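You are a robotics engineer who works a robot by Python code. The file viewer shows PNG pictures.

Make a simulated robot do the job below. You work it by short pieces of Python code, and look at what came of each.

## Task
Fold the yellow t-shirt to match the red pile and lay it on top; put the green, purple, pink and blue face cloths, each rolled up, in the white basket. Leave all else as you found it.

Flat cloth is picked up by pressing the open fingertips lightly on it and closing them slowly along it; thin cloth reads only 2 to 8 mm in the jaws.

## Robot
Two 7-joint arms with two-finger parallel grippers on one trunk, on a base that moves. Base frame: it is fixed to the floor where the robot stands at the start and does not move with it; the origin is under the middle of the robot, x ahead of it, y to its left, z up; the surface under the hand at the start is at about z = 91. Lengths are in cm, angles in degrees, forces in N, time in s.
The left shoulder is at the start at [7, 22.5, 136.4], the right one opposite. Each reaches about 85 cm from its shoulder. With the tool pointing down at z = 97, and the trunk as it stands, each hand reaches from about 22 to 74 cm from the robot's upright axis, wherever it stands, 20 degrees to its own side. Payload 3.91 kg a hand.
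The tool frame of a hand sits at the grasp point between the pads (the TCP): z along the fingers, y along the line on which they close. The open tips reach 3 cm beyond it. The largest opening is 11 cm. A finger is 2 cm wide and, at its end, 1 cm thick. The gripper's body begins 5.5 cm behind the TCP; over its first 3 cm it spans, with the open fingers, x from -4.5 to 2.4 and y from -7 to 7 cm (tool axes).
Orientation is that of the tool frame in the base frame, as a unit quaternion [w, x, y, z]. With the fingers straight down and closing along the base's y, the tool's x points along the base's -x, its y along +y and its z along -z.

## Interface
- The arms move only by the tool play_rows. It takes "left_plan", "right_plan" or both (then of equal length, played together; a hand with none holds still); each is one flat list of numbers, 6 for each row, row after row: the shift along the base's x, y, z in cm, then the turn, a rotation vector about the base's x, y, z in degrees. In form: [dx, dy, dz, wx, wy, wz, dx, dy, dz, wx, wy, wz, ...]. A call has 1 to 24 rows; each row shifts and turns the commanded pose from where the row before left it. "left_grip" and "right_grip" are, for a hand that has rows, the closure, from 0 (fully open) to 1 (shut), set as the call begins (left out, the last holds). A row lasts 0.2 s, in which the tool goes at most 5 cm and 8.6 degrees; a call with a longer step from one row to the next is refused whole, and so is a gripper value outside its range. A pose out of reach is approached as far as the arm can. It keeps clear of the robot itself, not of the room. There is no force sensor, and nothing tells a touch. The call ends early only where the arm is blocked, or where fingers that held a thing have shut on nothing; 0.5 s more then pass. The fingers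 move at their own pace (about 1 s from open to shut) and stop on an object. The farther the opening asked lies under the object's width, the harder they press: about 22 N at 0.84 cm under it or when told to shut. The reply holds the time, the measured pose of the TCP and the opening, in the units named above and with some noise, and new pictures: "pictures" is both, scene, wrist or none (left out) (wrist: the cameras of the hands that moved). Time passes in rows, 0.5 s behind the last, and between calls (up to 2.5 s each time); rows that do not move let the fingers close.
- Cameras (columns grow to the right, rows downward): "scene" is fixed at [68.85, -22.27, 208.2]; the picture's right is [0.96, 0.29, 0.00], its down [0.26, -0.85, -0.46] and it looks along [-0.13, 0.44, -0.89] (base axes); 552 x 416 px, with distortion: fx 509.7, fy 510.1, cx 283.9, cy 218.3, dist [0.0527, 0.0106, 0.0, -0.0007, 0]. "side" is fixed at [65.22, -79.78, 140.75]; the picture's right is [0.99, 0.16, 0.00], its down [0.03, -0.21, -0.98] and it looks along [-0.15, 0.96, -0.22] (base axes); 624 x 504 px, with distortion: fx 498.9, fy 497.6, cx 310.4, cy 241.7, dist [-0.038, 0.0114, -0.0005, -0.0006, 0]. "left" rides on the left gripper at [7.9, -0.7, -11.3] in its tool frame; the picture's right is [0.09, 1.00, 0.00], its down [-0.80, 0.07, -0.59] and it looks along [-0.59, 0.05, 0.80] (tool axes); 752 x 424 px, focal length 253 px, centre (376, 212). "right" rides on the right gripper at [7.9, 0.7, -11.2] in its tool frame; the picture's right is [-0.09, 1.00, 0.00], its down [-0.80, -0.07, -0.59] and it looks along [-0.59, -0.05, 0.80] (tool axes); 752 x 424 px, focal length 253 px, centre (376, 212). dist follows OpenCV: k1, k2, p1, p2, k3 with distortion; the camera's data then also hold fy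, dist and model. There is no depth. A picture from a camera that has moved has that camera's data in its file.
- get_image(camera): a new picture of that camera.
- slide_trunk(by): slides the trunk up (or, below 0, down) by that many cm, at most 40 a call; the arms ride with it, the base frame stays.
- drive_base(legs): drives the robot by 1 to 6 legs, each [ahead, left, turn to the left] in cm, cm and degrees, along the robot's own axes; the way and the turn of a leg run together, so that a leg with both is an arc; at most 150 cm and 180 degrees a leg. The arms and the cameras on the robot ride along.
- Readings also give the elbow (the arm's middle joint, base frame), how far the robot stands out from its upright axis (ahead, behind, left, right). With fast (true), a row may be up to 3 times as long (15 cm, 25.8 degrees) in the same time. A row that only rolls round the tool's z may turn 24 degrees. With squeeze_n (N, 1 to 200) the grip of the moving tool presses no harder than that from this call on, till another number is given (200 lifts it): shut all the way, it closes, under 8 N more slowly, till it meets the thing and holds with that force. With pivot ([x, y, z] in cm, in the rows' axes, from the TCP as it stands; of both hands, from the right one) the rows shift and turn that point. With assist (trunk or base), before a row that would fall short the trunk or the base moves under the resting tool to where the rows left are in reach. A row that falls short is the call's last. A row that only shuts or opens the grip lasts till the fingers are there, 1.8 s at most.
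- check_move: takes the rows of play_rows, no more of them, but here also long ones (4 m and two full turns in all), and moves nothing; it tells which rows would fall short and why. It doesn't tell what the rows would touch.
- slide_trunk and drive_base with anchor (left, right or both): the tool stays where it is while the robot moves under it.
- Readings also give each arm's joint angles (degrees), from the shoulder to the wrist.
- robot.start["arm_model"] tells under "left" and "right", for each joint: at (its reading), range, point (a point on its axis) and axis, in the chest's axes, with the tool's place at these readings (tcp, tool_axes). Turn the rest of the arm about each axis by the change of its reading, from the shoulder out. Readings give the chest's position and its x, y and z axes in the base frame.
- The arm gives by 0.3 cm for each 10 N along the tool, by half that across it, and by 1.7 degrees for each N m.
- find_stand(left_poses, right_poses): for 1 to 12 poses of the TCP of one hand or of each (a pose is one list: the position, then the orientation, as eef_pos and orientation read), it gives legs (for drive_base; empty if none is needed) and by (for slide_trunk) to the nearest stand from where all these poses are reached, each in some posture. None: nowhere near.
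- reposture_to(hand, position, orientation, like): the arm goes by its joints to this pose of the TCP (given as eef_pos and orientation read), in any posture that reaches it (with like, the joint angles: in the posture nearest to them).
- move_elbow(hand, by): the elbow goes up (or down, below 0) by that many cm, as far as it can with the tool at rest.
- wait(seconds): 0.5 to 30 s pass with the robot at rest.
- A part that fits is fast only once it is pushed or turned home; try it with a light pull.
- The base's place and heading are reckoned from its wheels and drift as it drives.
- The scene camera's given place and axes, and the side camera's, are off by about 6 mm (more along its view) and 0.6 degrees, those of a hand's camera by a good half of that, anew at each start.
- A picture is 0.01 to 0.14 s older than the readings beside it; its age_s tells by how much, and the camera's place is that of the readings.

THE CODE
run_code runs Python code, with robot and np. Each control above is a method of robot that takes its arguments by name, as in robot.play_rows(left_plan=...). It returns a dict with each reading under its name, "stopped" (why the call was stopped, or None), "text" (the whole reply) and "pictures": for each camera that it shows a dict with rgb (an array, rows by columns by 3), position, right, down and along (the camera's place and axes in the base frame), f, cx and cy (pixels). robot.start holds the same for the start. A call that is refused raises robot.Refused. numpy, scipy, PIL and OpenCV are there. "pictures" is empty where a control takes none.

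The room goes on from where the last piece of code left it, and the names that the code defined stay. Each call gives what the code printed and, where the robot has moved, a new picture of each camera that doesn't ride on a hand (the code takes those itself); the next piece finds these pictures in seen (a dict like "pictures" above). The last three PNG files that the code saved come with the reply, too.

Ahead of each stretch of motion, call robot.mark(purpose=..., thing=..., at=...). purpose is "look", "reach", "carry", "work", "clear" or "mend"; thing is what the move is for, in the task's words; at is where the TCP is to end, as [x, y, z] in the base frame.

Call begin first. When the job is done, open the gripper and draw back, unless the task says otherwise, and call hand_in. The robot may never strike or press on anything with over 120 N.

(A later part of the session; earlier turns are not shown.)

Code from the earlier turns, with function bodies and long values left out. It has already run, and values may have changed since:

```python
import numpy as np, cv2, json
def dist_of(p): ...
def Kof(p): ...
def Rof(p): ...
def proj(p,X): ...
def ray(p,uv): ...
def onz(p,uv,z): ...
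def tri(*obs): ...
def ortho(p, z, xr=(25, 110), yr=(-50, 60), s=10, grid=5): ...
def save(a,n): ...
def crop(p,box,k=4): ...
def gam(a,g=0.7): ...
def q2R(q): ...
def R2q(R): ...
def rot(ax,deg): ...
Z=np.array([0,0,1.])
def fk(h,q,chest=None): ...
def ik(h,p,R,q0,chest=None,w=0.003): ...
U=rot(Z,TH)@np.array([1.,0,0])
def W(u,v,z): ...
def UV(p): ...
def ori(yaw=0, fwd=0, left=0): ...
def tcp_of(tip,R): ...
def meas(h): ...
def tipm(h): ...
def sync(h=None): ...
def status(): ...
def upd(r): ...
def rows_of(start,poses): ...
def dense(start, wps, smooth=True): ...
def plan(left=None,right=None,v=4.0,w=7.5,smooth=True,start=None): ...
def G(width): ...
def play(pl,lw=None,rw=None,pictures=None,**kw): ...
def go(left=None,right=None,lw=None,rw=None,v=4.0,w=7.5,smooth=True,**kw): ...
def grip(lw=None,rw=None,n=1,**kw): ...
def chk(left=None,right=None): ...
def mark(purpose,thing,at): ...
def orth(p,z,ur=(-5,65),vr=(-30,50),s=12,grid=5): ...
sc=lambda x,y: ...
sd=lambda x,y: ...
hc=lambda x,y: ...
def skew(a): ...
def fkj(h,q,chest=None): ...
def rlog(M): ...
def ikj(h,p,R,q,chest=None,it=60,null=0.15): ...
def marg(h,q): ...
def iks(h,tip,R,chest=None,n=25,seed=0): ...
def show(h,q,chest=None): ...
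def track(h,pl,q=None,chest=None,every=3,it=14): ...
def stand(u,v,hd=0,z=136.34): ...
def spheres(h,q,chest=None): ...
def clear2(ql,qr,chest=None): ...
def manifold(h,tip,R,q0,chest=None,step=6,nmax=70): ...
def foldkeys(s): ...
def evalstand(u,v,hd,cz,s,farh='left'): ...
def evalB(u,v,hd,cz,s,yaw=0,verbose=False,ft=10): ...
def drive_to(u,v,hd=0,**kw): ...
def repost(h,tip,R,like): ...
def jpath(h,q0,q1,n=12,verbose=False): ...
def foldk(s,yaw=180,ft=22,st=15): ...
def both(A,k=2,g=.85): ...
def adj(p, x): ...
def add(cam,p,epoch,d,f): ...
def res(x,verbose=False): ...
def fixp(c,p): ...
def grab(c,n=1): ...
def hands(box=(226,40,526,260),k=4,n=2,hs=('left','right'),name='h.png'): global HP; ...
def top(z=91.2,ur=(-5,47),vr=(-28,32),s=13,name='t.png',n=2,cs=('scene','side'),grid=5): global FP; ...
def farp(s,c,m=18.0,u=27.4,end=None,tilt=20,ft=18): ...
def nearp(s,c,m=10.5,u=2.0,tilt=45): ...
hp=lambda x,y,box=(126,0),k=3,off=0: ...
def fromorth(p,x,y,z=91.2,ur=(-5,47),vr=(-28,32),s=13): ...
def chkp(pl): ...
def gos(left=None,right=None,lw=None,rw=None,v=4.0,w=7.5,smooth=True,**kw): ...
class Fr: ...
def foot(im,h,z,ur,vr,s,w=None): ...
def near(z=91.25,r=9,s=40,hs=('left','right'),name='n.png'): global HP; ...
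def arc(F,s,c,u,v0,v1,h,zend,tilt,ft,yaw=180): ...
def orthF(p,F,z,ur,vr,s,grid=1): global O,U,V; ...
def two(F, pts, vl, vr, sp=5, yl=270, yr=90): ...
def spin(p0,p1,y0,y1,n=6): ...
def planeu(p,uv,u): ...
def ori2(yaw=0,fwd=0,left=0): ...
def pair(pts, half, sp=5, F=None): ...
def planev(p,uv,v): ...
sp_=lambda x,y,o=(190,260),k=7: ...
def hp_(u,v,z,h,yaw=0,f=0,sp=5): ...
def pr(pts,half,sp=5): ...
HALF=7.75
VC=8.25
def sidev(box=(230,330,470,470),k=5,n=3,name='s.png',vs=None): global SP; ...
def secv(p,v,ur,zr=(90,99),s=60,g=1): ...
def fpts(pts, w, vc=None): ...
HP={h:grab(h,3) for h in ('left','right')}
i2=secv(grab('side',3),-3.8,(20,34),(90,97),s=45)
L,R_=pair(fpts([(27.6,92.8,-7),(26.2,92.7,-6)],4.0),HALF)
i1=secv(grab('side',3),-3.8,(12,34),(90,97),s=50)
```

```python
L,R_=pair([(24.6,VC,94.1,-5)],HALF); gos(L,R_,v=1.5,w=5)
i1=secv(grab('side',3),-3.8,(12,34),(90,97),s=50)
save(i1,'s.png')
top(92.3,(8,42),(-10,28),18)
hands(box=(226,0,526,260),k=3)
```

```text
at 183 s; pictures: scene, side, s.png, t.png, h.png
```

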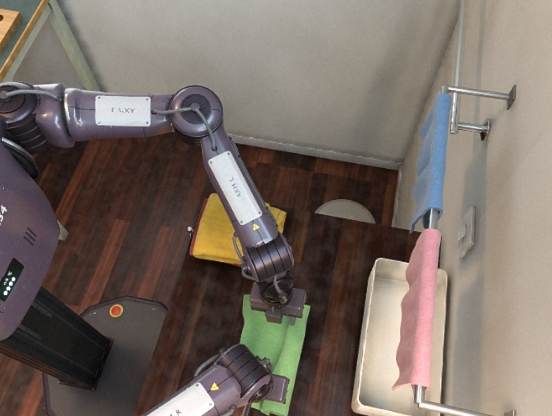

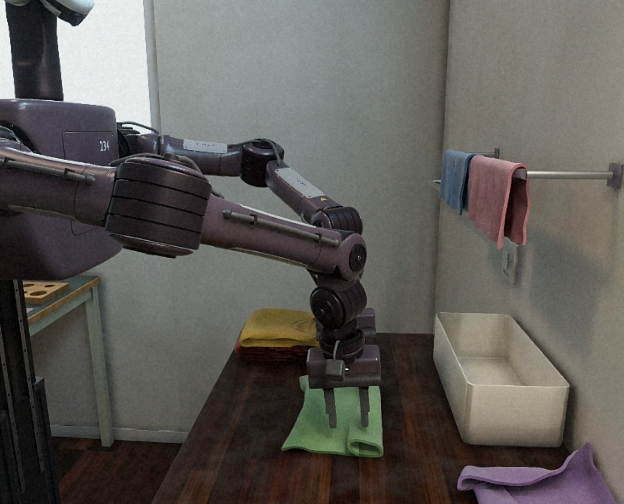

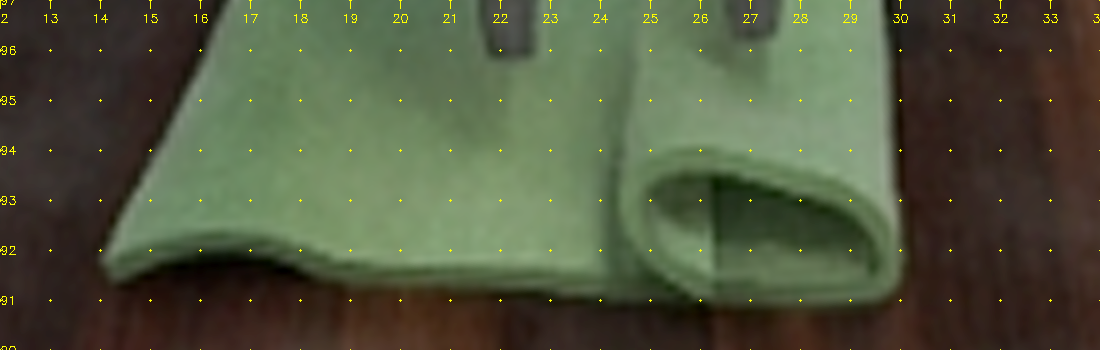

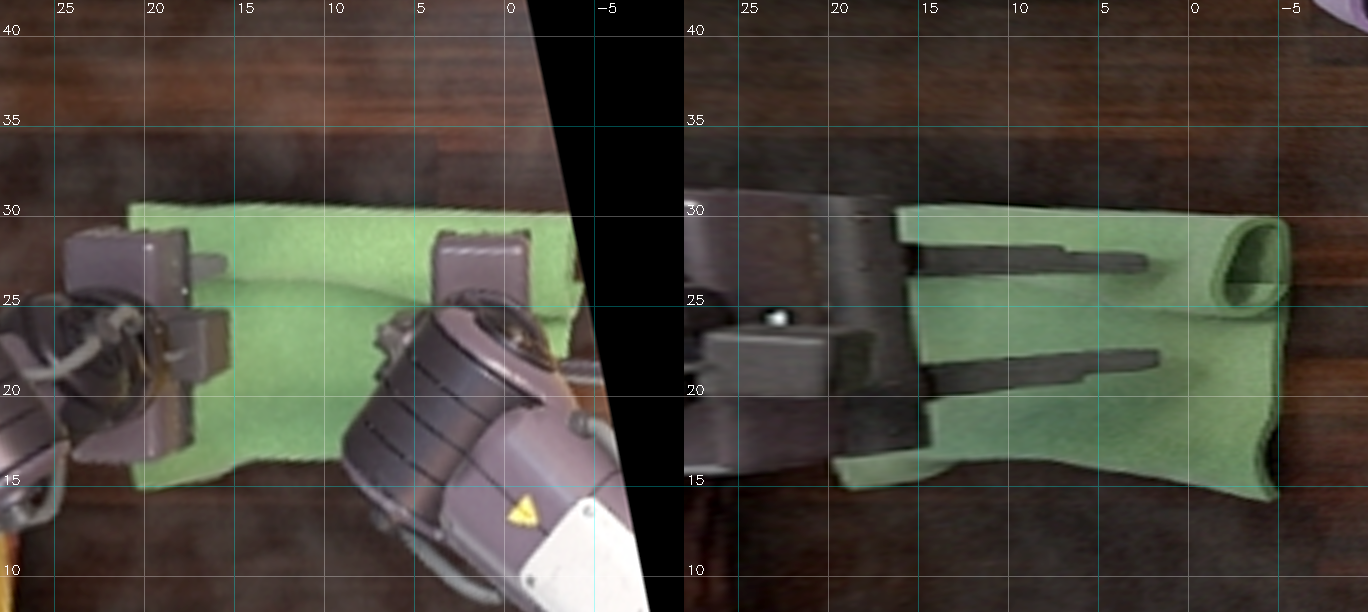

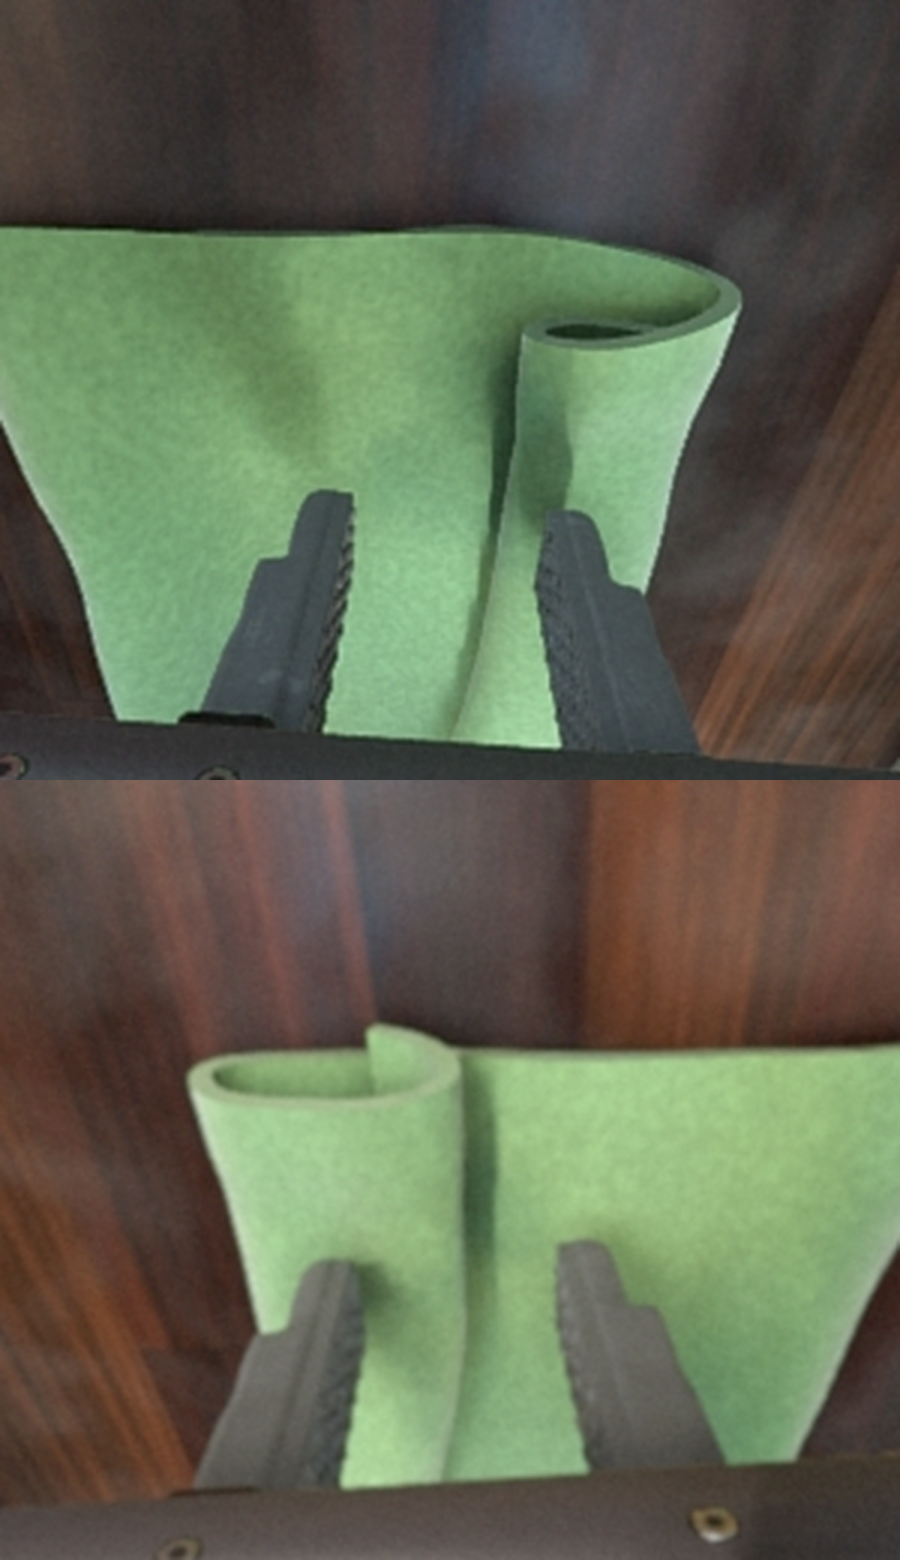

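```python
def two(lp,rp,half=None,vc=None):
    half=HALF if half is None else half; vc=VC if vc is None else vc
    return ([hp_(u,vc+half,z,'left',0,f) for u,z,f in lp],[hp_(u,vc-half,z,'right',0,f) for u,z,f in rp])
mark('work','green face cloth',W(29.8,VC,95))
L,R_=two([(25.6,95.0,-5),(27.6,94.8,-3),(28.4,93.6,-2),(29.2,92.6,-2),(29.9,91.9,-2)],[(25.4,95.0,-5),(26.9,94.8,-3),(27.5,93.6,-2),(28.4,92.6,-2),(29.6,91.9,-2)])
gos(L,R_,7.5,7.5,v=1.1,w=5)
i1=secv(grab('side',3),-3.8,(21,35),(90,97),s=45)
grip(3.0,3.0,n=2)
i2=secv(grab('side',3),-3.8,(21,35),(90,97),s=45)
status()
save(np.hstack([i1,i2]),'s.png')
top(92.3,(8,42),(-10,28),18)
hands(box=(226,0,526,260),k=3)
```

```text
left tip uvz [30.11 16.01 91.87] w 2.99 err [ 0.21  0.04 -0.03] 0.3 q [82.6, 6.9, -113.3, 44.7, -62.0, 13.9, 42.3] elb [37.4, 22.6, 131.8]
right tip uvz [29.66  0.62 91.84] w 3.04 err [ 0.05  0.12 -0.06] 0.1 q [81.7, 5.4, -111.0, 44.2, -63.5, 11.5, 43.3] elb [41.2, -24.9, 131.4]
t 190.8 chest [3.58, -4.49, 136.43] base [2.78, -4.42, 4.7]
at 191 s; pictures: scene, side, s.png, t.png, h.png
```

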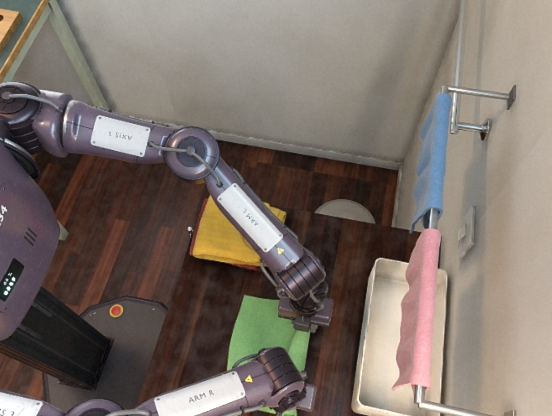

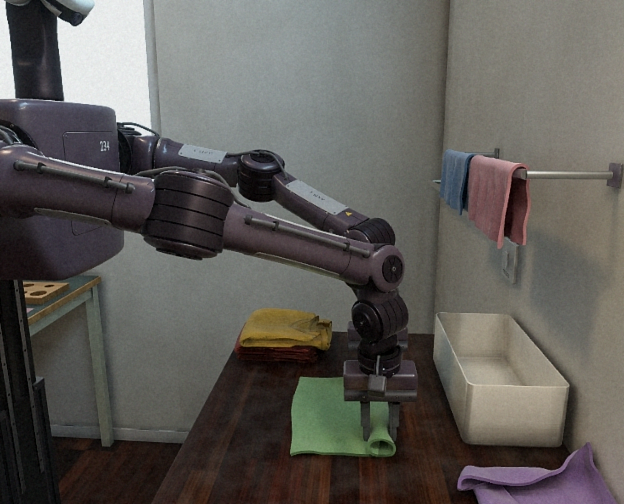

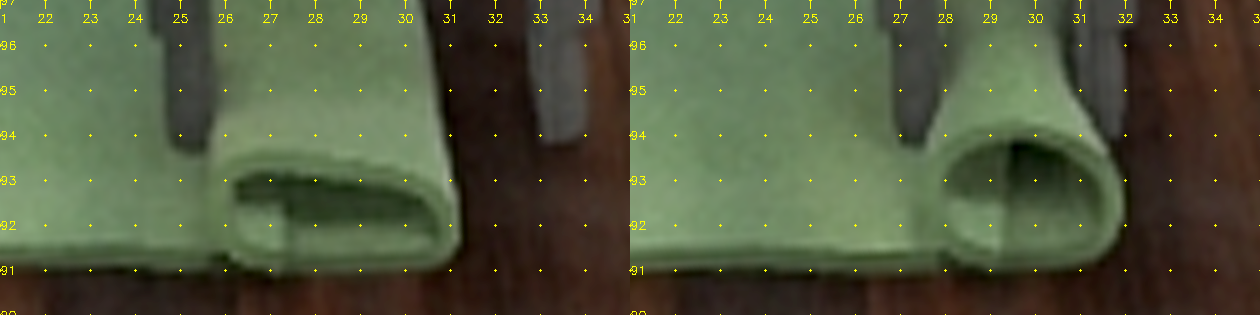

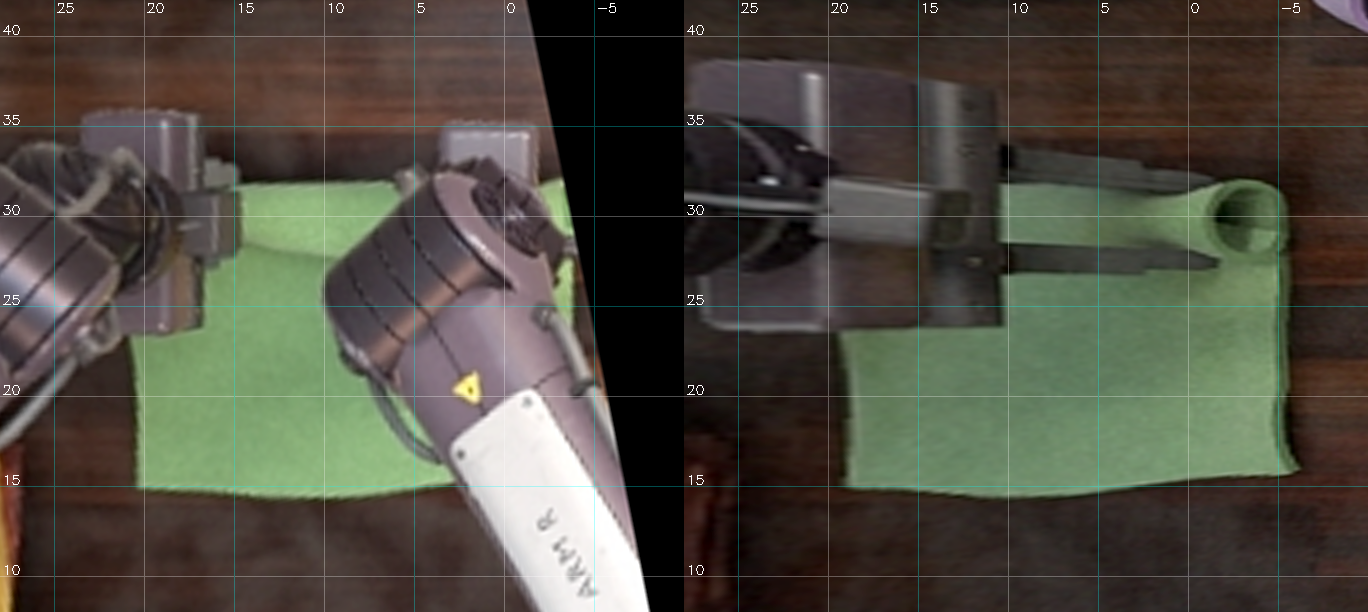

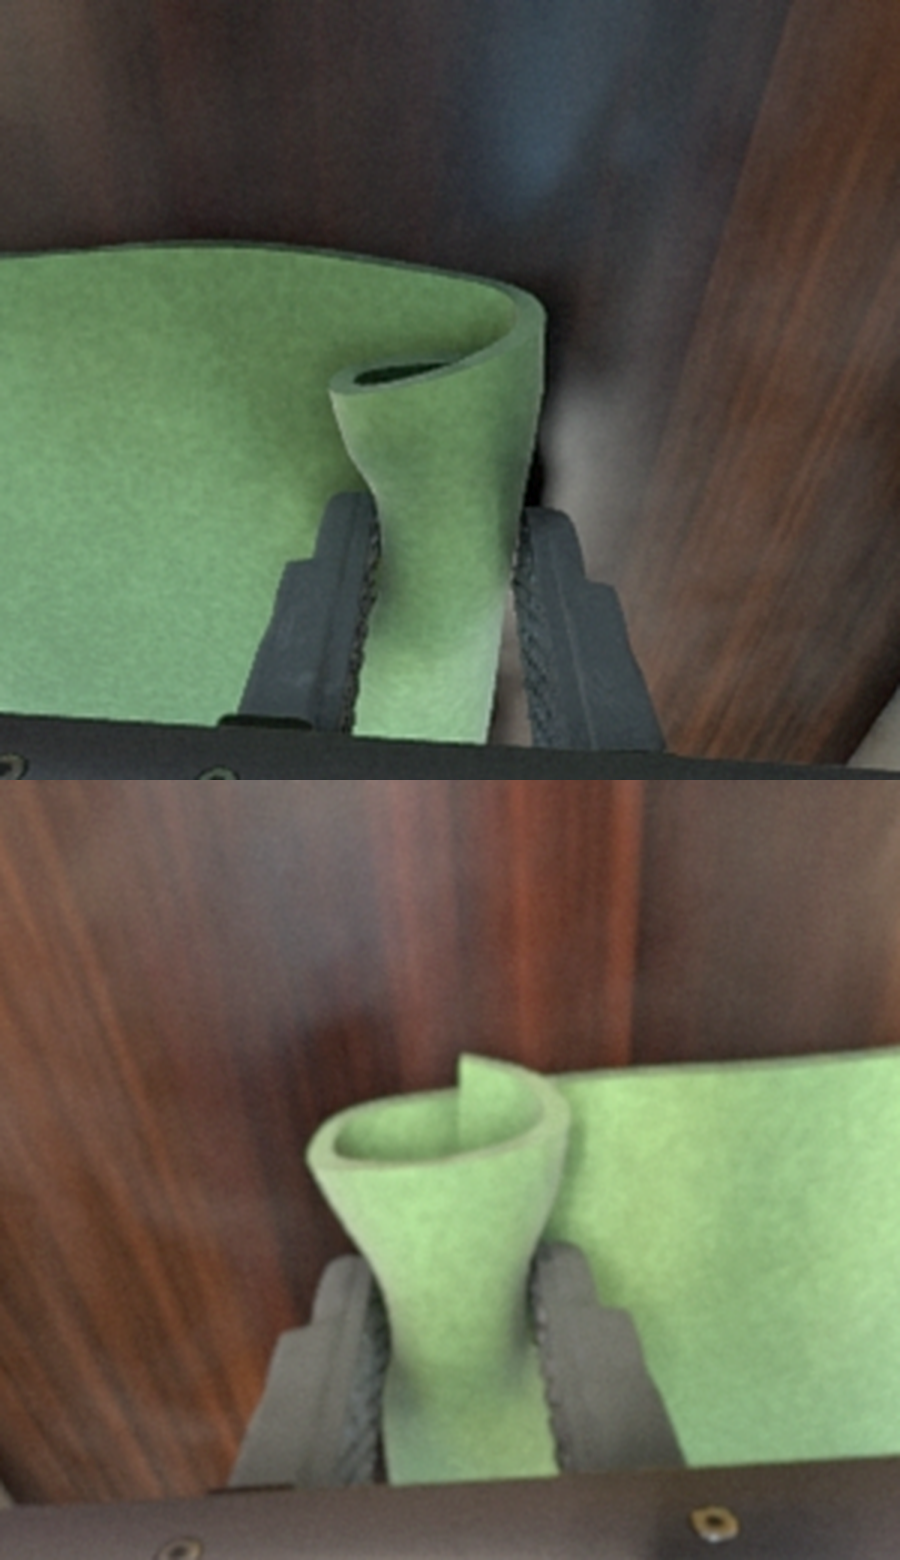

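```python
mark('work','green face cloth',W(22,VC,96))
L,R_=pair(fpts([(31.0,92.7,-3),(30.2,93.25,-3),(28.5,93.2,-3),(24.6,93.1,-3)],5.0),HALF); gos(L,R_,5.0,5.0,v=0.8,w=5)
i1=secv(grab('side',3),-3.8,(12,34),(90,97),s=50)
status()
save(i1,'s.png')
hands(box=(226,0,576,260),k=3)
```

```text
left tip uvz [22.21 16.02 92.96] w 4.99 err [ 0.11  0.04 -0.01] 0.2 q [85.0, 21.7, -110.0, 76.8, -61.7, 0.5, 55.5] elb [35.5, 30.1, 133.4]
right tip uvz [22.05  0.51 92.92] w 5.04 err [-0.04 -0.01 -0.05] 0.3 q [83.4, 19.9, -107.5, 75.6, -63.3, -0.9, 56.4] elb [40.8, -32.5, 132.6]
t 193.8 chest [3.52, -4.5, 136.53] base [2.78, -4.42, 4.7]
at 194 s; pictures: scene, side, s.png, h.png
```

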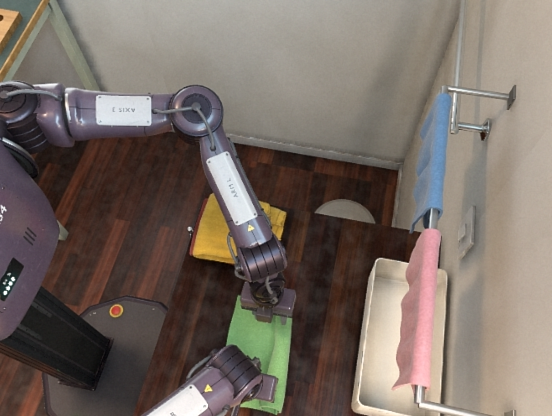

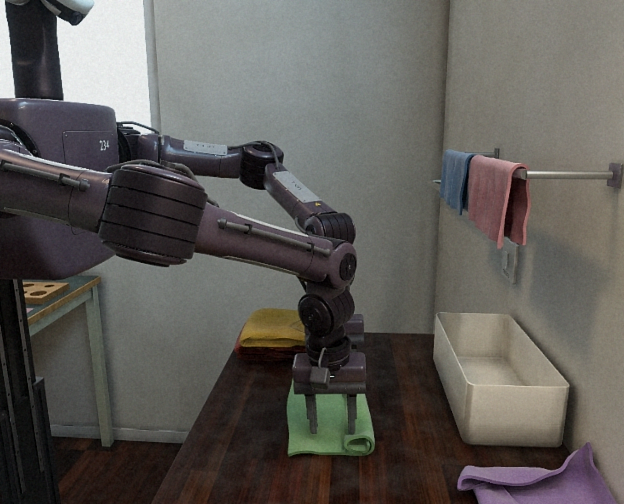

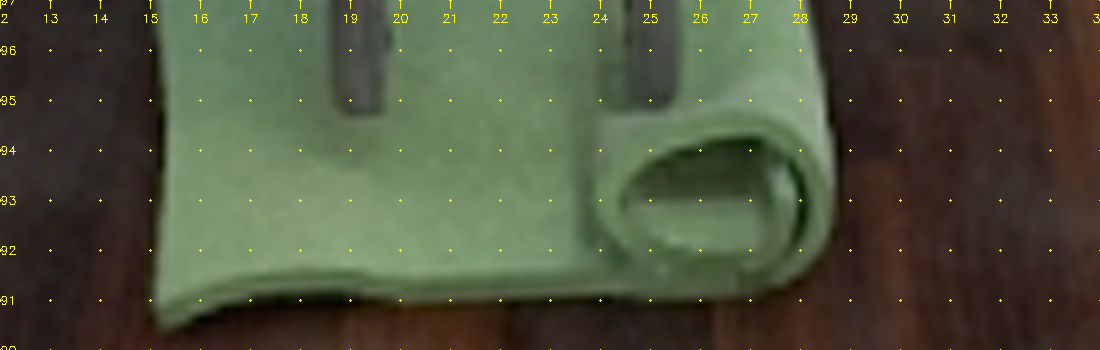

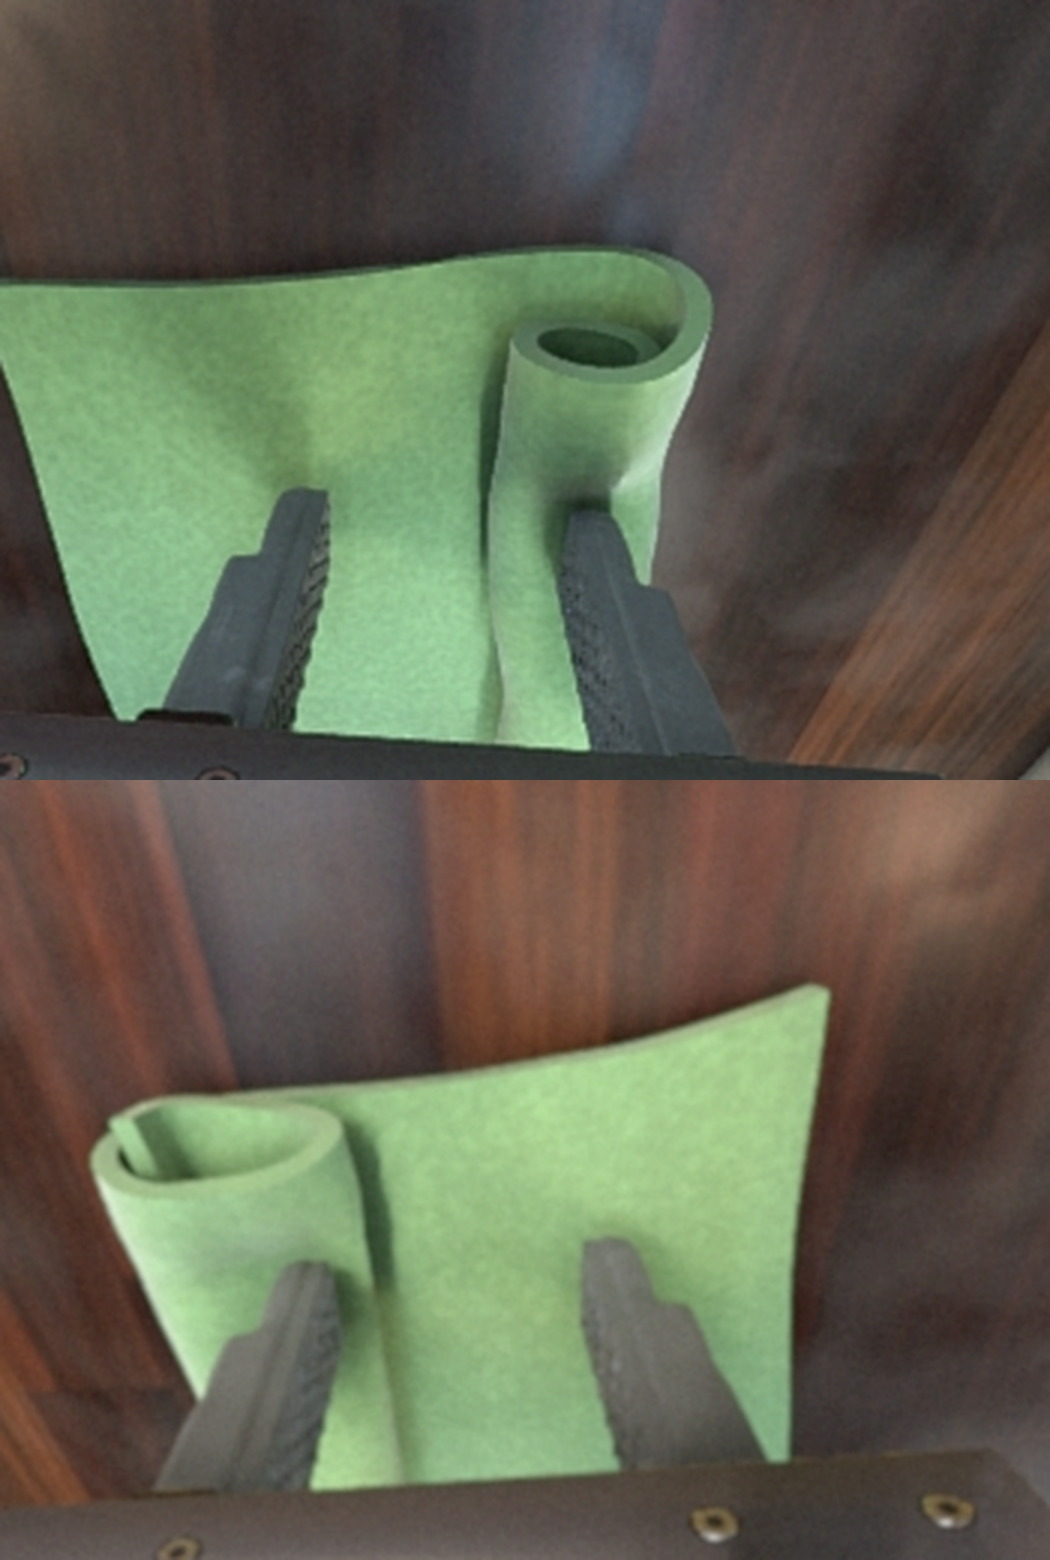

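```python
L,R_=pair([(22.6,VC,94.8,-4),(25,VC,96.0,-8),(28.5,VC,96.0,-12),(29.7,VC,95.4,-13)],HALF); gos(L,R_,2.6,2.6,v=2.0,w=5)
i1=secv(grab('side',3),-3.8,(12,34),(90,97),s=50)
save(i1,'s.png')
top(93.0,(8,42),(-10,28),18)
HP={h:grab(h,2) for h in ('left','right')}
save(np.hstack([orth(HP['left'],93.0,(12,34),(8,26),30,1),orth(HP['right'],93.0,(12,34),(-9,9),30,1)]),'n.png')
```

```text
at 196 s; pictures: scene, side, s.png, t.png, n.png
```

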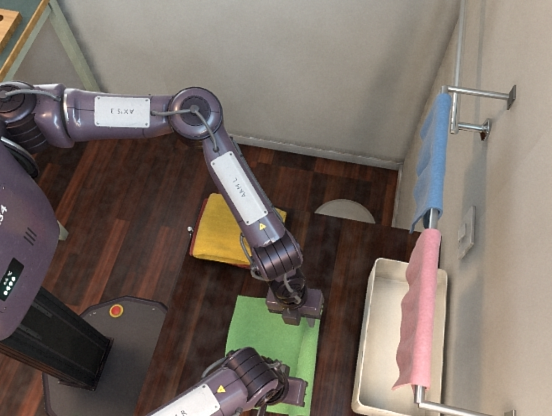

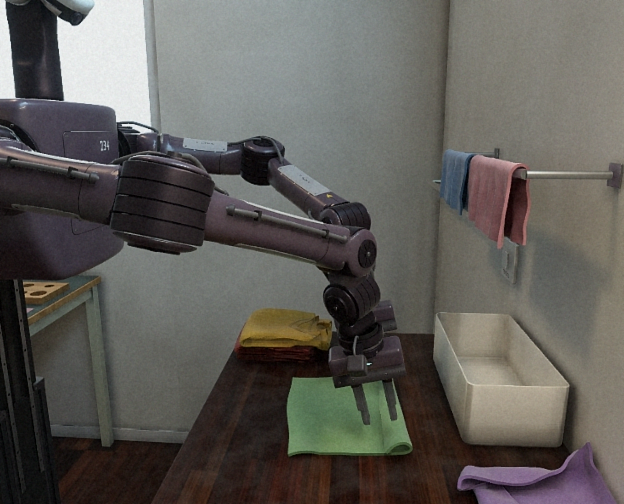

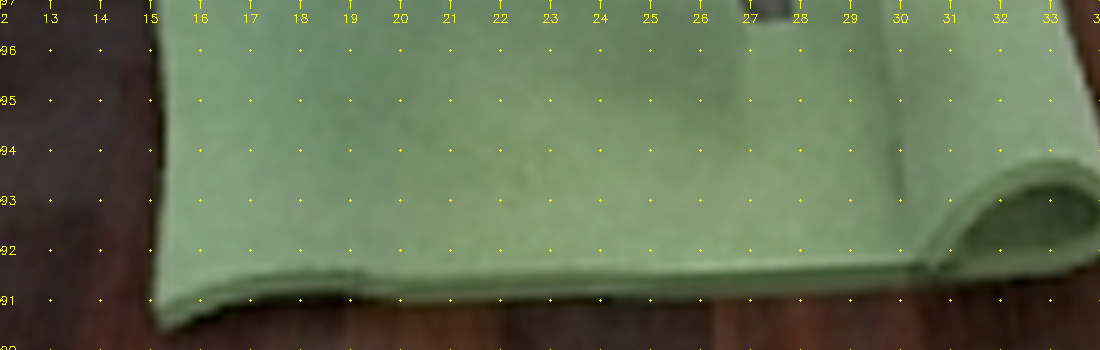

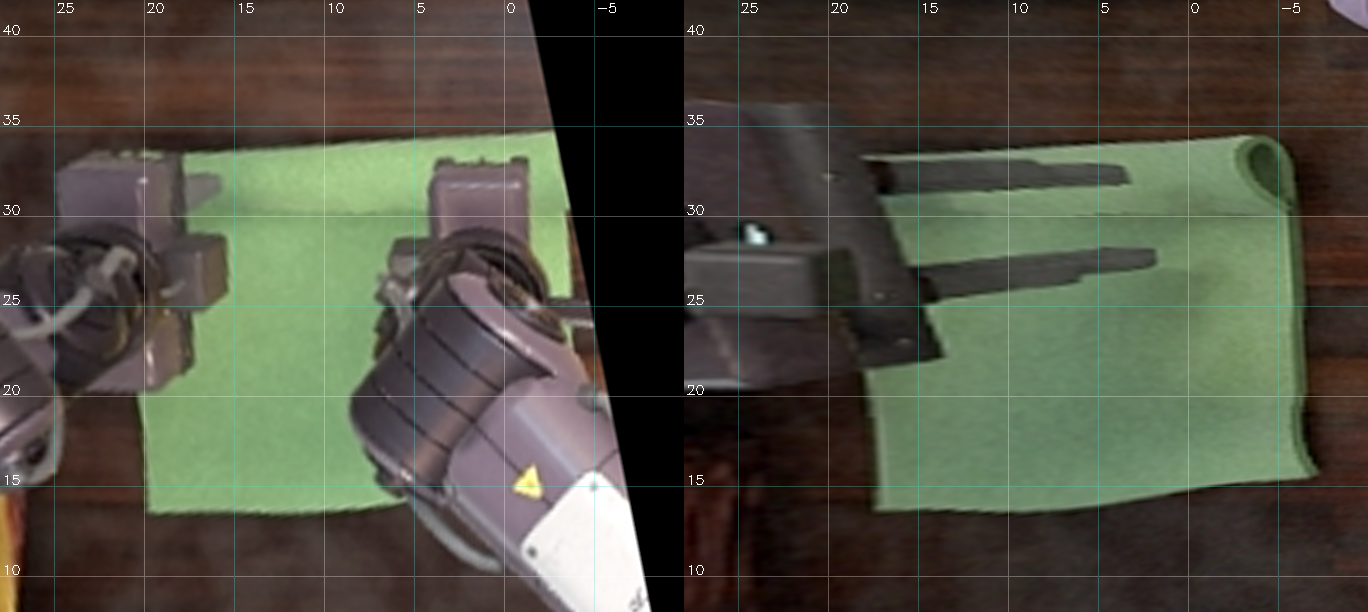

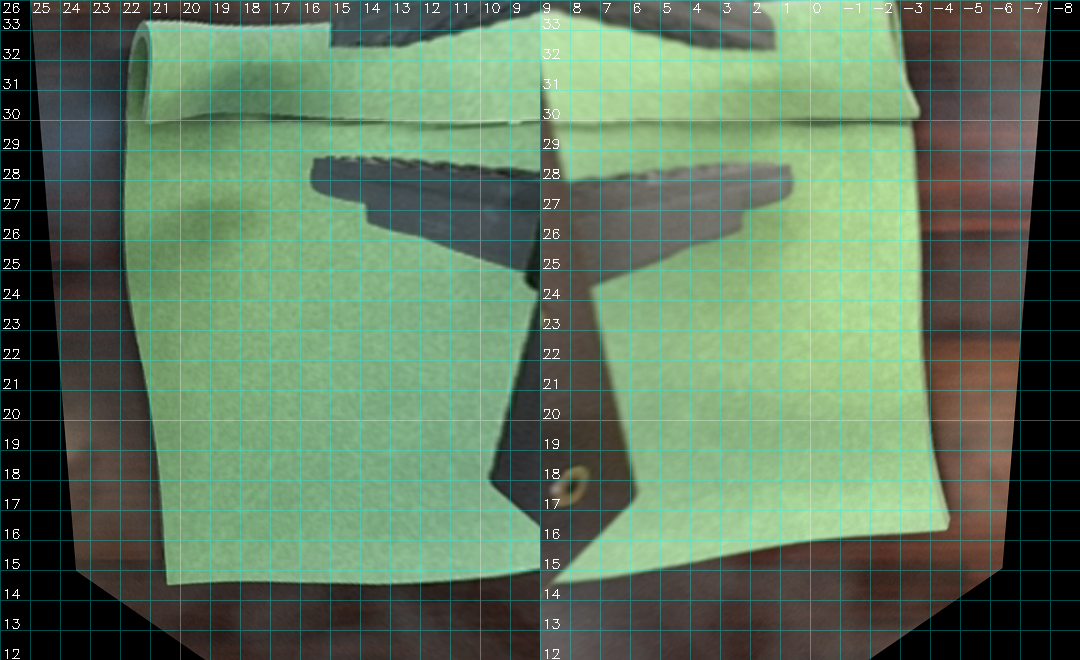

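```python
for h in ('left','right'):
    m=robot.start['arm_model'][h]
    js=m['joints'] if 'joints' in m else m
    print(h,[ (j['range']) for j in js] if isinstance(js,list) else {k:v for k,v in m.items()})
def paddle(pts,f,w=11):
    # pts: (u,z) of the lower finger's outer tip corner
    r=w/2+1.0; a=np.radians(-f)
    return [(u+r*np.cos(a),VC,z+r*np.sin(a),f) for u,z in pts]
print(paddle([(38.5,92.0),(13.5,93.5)],-82))
L,R_=pair([(29,VC,98,-30),(35,VC,101,-60)]+paddle([(38.5,93.5),(38.5,92.0),(26,92.8),(13.5,93.5)],-82),7.0)
pl=plan(L,R_,4,7.5)
print(len(pl['left']))
for h in pl:
    out=track(h,pl[h],every=2)
print(chkp(pl))
```

```text
left {'at': [18.48, 146.34, 25.38, 107.18, 53.34, 115.18, -92.87], 'range': [[-66.0, 170.0], [-23.0, 147.0], [-147.0, 147.0], [2.0, 144.0], [-84.0, 84.0], [-115.0, 115.0], [-172.0, 172.0]], 'point': [[6.68, 15.4, 0.05], [6.68, 22.4, 0.05], [4.29, 27.39, 7.15], [0.27, 38.3, 24.75], [23.71, 24.76, 33.9], [23.99, 17.98, 37.08], [24.02, 17.99, 31.58]], 'axis': [[0.0, -1.0, -0.0007], [0.9477, -0.0002, 0.3192], [0.2657, -0.5537, -0.7892], [0.5661, 0.7522, -0.3372], [0.0233, -0.4235, -0.9056], [0.999, 0.0442, 0.005], [-0.0049, -0.0018, 1.0]], 'slides': [False, False, False, False, False, False, False], 'tcp': [24.09, 18.01, 18.08], 'tool_axes': [[-1.0, 0.0059, -0.0049], [0.0059, 1.0, 0.0018], [0.0049, 0.0018, -1.0]]}
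right {'at': [164.41, 12.35, -138.04, 78.81, 70.02, 110.8, -71.66], 'range': [[-66.0, 170.0], [-23.0, 147.0], [-147.0, 147.0], [2.0, 144.0], [-84.0, 84.0], [-115.0, 115.0], [-172.0, 172.0]], 'point': [[6.68, -15.6, 0.02], [6.68, -22.6, 0.02], [9.02, -24.53, 8.49], [16.0, -27.72, 28.14], [38.76, -11.32, 33.54], [36.54, -4.67, 36.2], [36.56, -4.67, 30.7]], 'axis': [[0.0, -1.0, -0.0007], [0.9638, 0.0002, -0.2665], [0.2603, -0.2145, 0.9414], [-0.602, 0.7262, 0.332], [0.109, -0.3371, 0.9351], [-0.9491, -0.315, -0.003], [0.0031, 0.0002, -1.0]], 'slides': [False, False, False, False, False, False, False], 'tcp': [36.6, -4.66, 17.2], 'tool_axes': [[-1.0, -0.0003, -0.0031], [-0.0003, 1.0, 0.0002], [0.0031, 0.0002, -1.0]]}
[(np.float64(39.40462515624043), 8.25, np.float64(98.4367424468202), -82), (np.float64(14.404625156240426), 8.25, np.float64(99.9367424468202), -82)]
17
left 0 [28. 16. 99.] [  85.   22. -107.   74.  -56.   -9.   51.] 0.0 elb [ 36.  30. 134.]
left 2 [ 27.  16. 101.] [  81.   30. -102.   90.  -50.  -31.   50.] 0.0 elb [ 34.  34. 132.]
left 4 [ 30.  16. 102.] [  76.   34. -101.   94.  -32.  -45.   36.] 0.0 elb [ 32.  36. 130.]
left 6 [ 33.  16. 102.] [  73.   34. -108.   91.    0.  -51.   15.] 0.0 elb [ 32.  35. 128.]
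left 8 [ 36.  16. 101.] [  65.   26. -114.   76.   33.  -46.   -4.] 0.0 elb [ 32.  32. 124.]
left 10 [33. 16. 99.] [  54.   25. -109.   73.   50.  -40.  -20.] 0.0 elb [ 30.  31. 120.]
left 12 [ 25.  16. 100.] [  43.   30. -103.   88.   64.  -37.  -41.] 0.0 elb [ 25.  33. 117.]
left 14 [ 17.  16. 100.] [ 26.  34. -91. 100.  71. -28. -60.] 0.0 elb [ 18.  34. 113.]
left 16 [ 11.  16. 100.] [  6.  34. -78. 108.  70. -16. -72.] 0.0 elb [ 10.  34. 111.]
right 0 [28.  0. 99.] [  84.   20. -104.   73.  -58.  -11.   51.] 0.0 elb [ 41. -32. 133.]
right 2 [ 27.   1. 101.] [  81.   27. -101.   88.  -52.  -32.   51.] 0.0 elb [ 40. -36. 131.]
right 4 [ 30.   1. 102.] [  76.   31. -101.   93.  -34.  -47.   38.] 0.0 elb [ 39. -38. 130.]
right 6 [ 33.   1. 102.] [  74.   31. -109.   90.   -2.  -53.   18.] 0.0 elb [ 39. -38. 128.]
right 8 [ 36.   1. 101.] [  68.   23. -117.   75.   32.  -49.   -1.] 0.0 elb [ 39. -34. 125.]
right 10 [33.  1. 99.] [  56.   22. -113.   71.   51.  -44.  -18.] 0.0 elb [ 36. -34. 120.]
right 12 [ 25.   1. 100.] [  45.   27. -106.   86.   66.  -41.  -41.] 0.0 elb [ 32. -37. 117.]
right 14 [ 17.   1. 100.] [ 26.  30. -93.  98.  73. -29. -62.] 0.0 elb [ 25. -39. 112.]
right 16 [ 11.   1. 100.] [  6.  30. -78. 107.  70. -16. -74.] 0.0 elb [ 16. -39. 110.]
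True
at 196 s; pictures: scene, side
```

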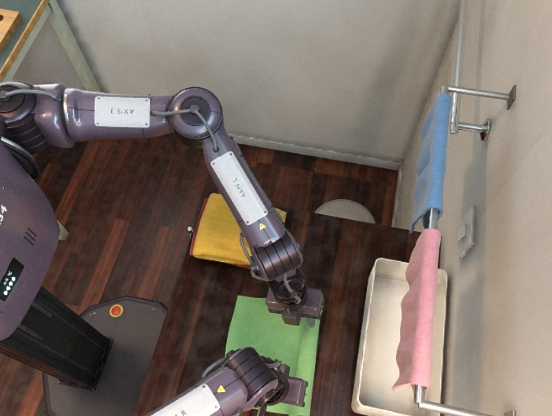

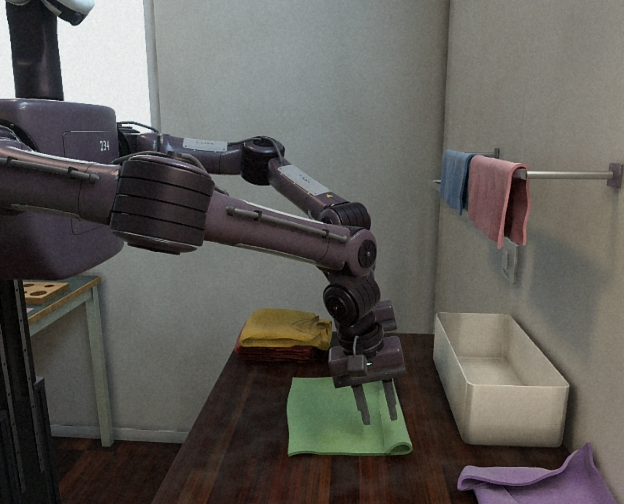

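```python
def ntip(h,u,v,z,f,w,yaw=0):
    # pose from the near finger's outer tip corner (u,v,z)
    R=rot(Z,yaw+1e-9)@ori2(270 if h=='left' else 90,f,5 if h=='left' else -5)
    a=np.radians(-f); y=rot(Z,yaw+1e-9)@(U*np.cos(a)+Z*np.sin(a))
    return (W(u,v,z)+y*(w/2+1.0),R)
ZP={'left':91.3,'right':91.2}
mark('mend','green face cloth',W(26,5.5,94.3))
vL,vR=8.8+6.6,8.8-6.6
L=[ntip('left',28.6,vL,93.6,-14,6.5,4),ntip('left',28.9,vL,92.0,-14,6.5,5),ntip('left',28.9,vL,ZP['left'],-14,6.5,5)]
R_=[ntip('right',28.6,vR,93.6,-14,6.5,4),ntip('right',28.9,vR,92.0,-14,6.5,5),ntip('right',28.9,vR,ZP['right'],-14,6.5,5)]
gos(L,R_,6.5,6.5,v=1.0,w=5)
status()
near(91.5,8,40)
save(secv(grab('side',3),-3.8,(18,40),(90,97),s=50),'s.png')
```

```text
left tip uvz [33.13 15.72 92.47] w 6.48 err [ 0.13 -0.03  0.14] 0.2 q [82.6, 11.5, -111.3, 54.2, -54.3, -0.8, 50.2] elb [36.9, 25.0, 132.0]
right tip uvz [32.96  2.62 92.4 ] w 6.52 err [-0.06  0.06  0.17] 0.2 q [81.4, 8.0, -109.6, 50.9, -54.3, 0.6, 41.2] elb [41.3, -26.3, 131.4]
t 197.5 chest [3.44, -4.51, 136.51] base [2.78, -4.42, 4.7]
at 198 s; pictures: scene, side, n.png, s.png
```

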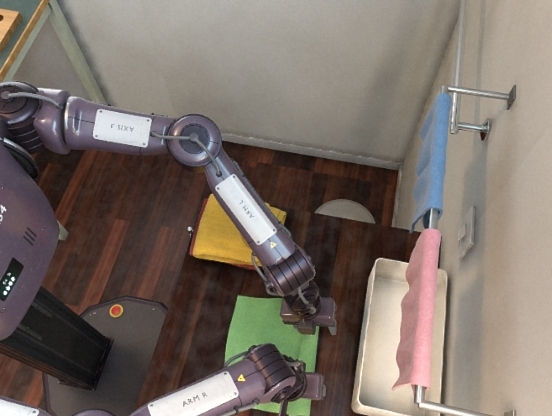

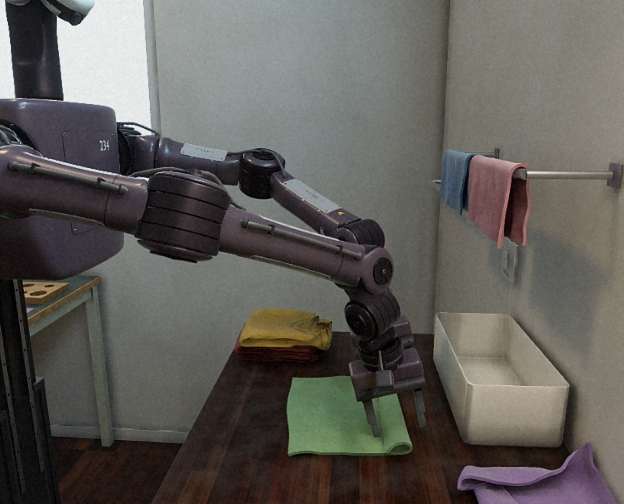

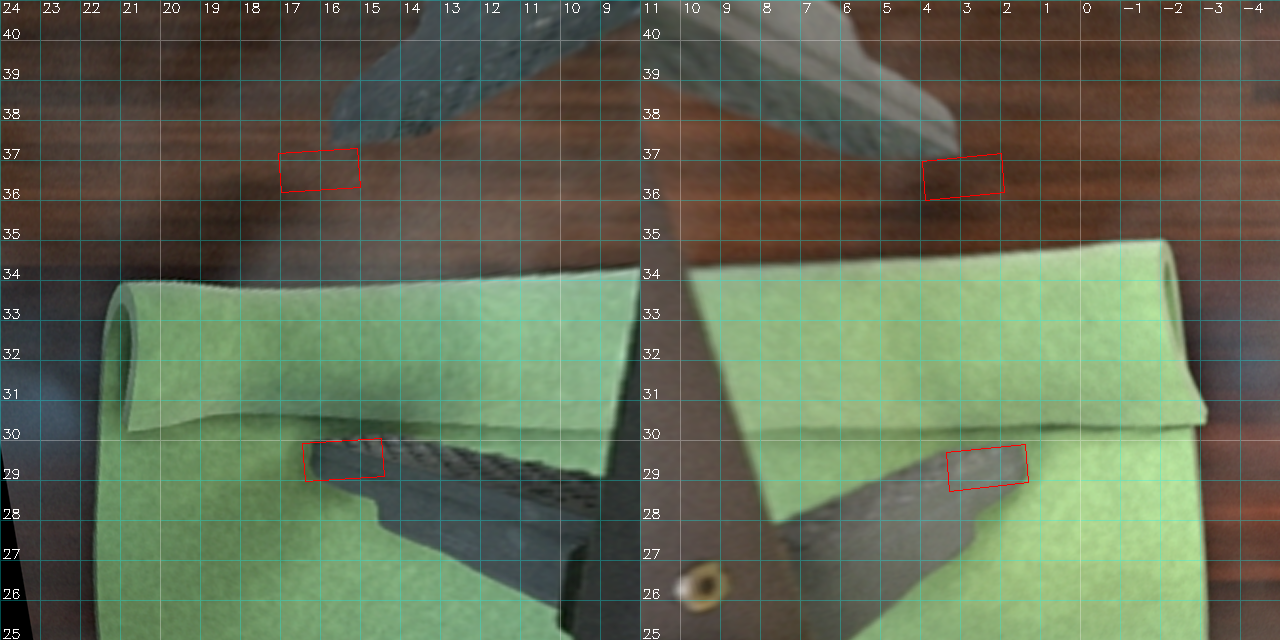

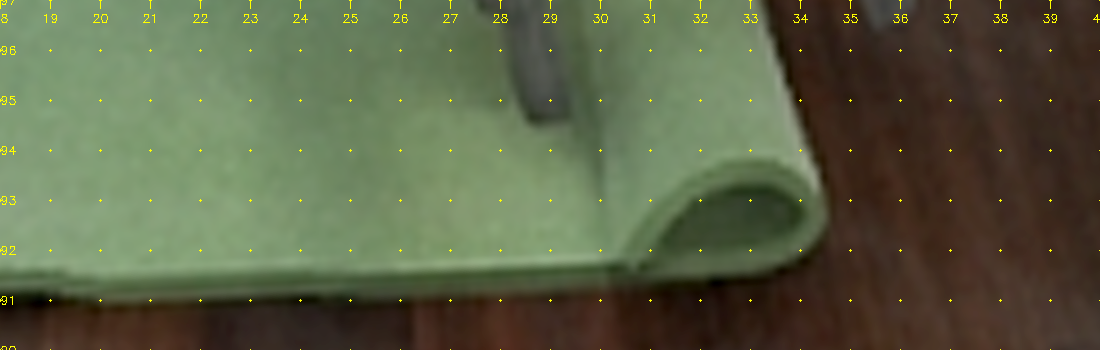

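```python
vL,vR=12.0,-1.2
L=[ntip('left',24.9,vL,ZP['left'],-2,6.5,1.5)]
R_=[ntip('right',24.1,vR,ZP['right'],-2,6.5,1.5)]
gos(L,R_,v=1.2,w=5)
status()
L=[ntip('left',24.9,vL,91.6,-2,6.5,1),ntip('left',25.5,vL,91.6,-2,6.5,0),ntip('left',25.5,vL,ZP['left'],-2,6.5,0)]
R_=[ntip('right',24.1,vR,91.55,-2,6.5,1),ntip('right',25.5,vR,91.55,-2,6.5,0),ntip('right',25.5,vR,ZP['right'],-2,6.5,0)]
gos(L,R_,v=0.5,w=5,smooth=False)
status()
near(91.5,9,36)
save(secv(grab('side',3),-6.8,(9,34),(90,97),s=50),'s.png')
top(91.4,(5,40),(-12,26),17)
```

```text
left tip uvz [29.35 12.12 91.55] w 6.46 err [0.21 0.03 0.1 ] 0.2 q [81.0, 2.0, -111.5, 41.7, -63.1, 11.8, 45.6] elb [37.5, 20.0, 131.1]
right tip uvz [28.36 -0.98 91.5 ] w 6.52 err [0.01 0.09 0.15] 0.3 q [82.0, 10.6, -110.6, 51.7, -62.3, 9.5, 43.2] elb [41.3, -27.7, 131.6]
t 199.1 chest [3.48, -4.53, 136.46] base [2.78, -4.41, 4.7]
left tip uvz [29.9  11.92 91.53] w 6.5 err [ 0.15 -0.06  0.08] 0.3 q [80.7, -0.4, -112.8, 37.5, -63.2, 14.0, 43.1] elb [37.5, 18.8, 130.9]
right tip uvz [29.73 -1.16 91.49] w 6.55 err [-0.02  0.03  0.14] 0.3 q [81.5, 7.5, -111.4, 44.9, -62.7, 11.9, 41.7] elb [41.3, -26.1, 131.3]
t 200.7 chest [3.44, -4.53, 136.47] base [2.78, -4.42, 4.7]
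at 201 s; pictures: scene, side, n.png, s.png, t.png
```

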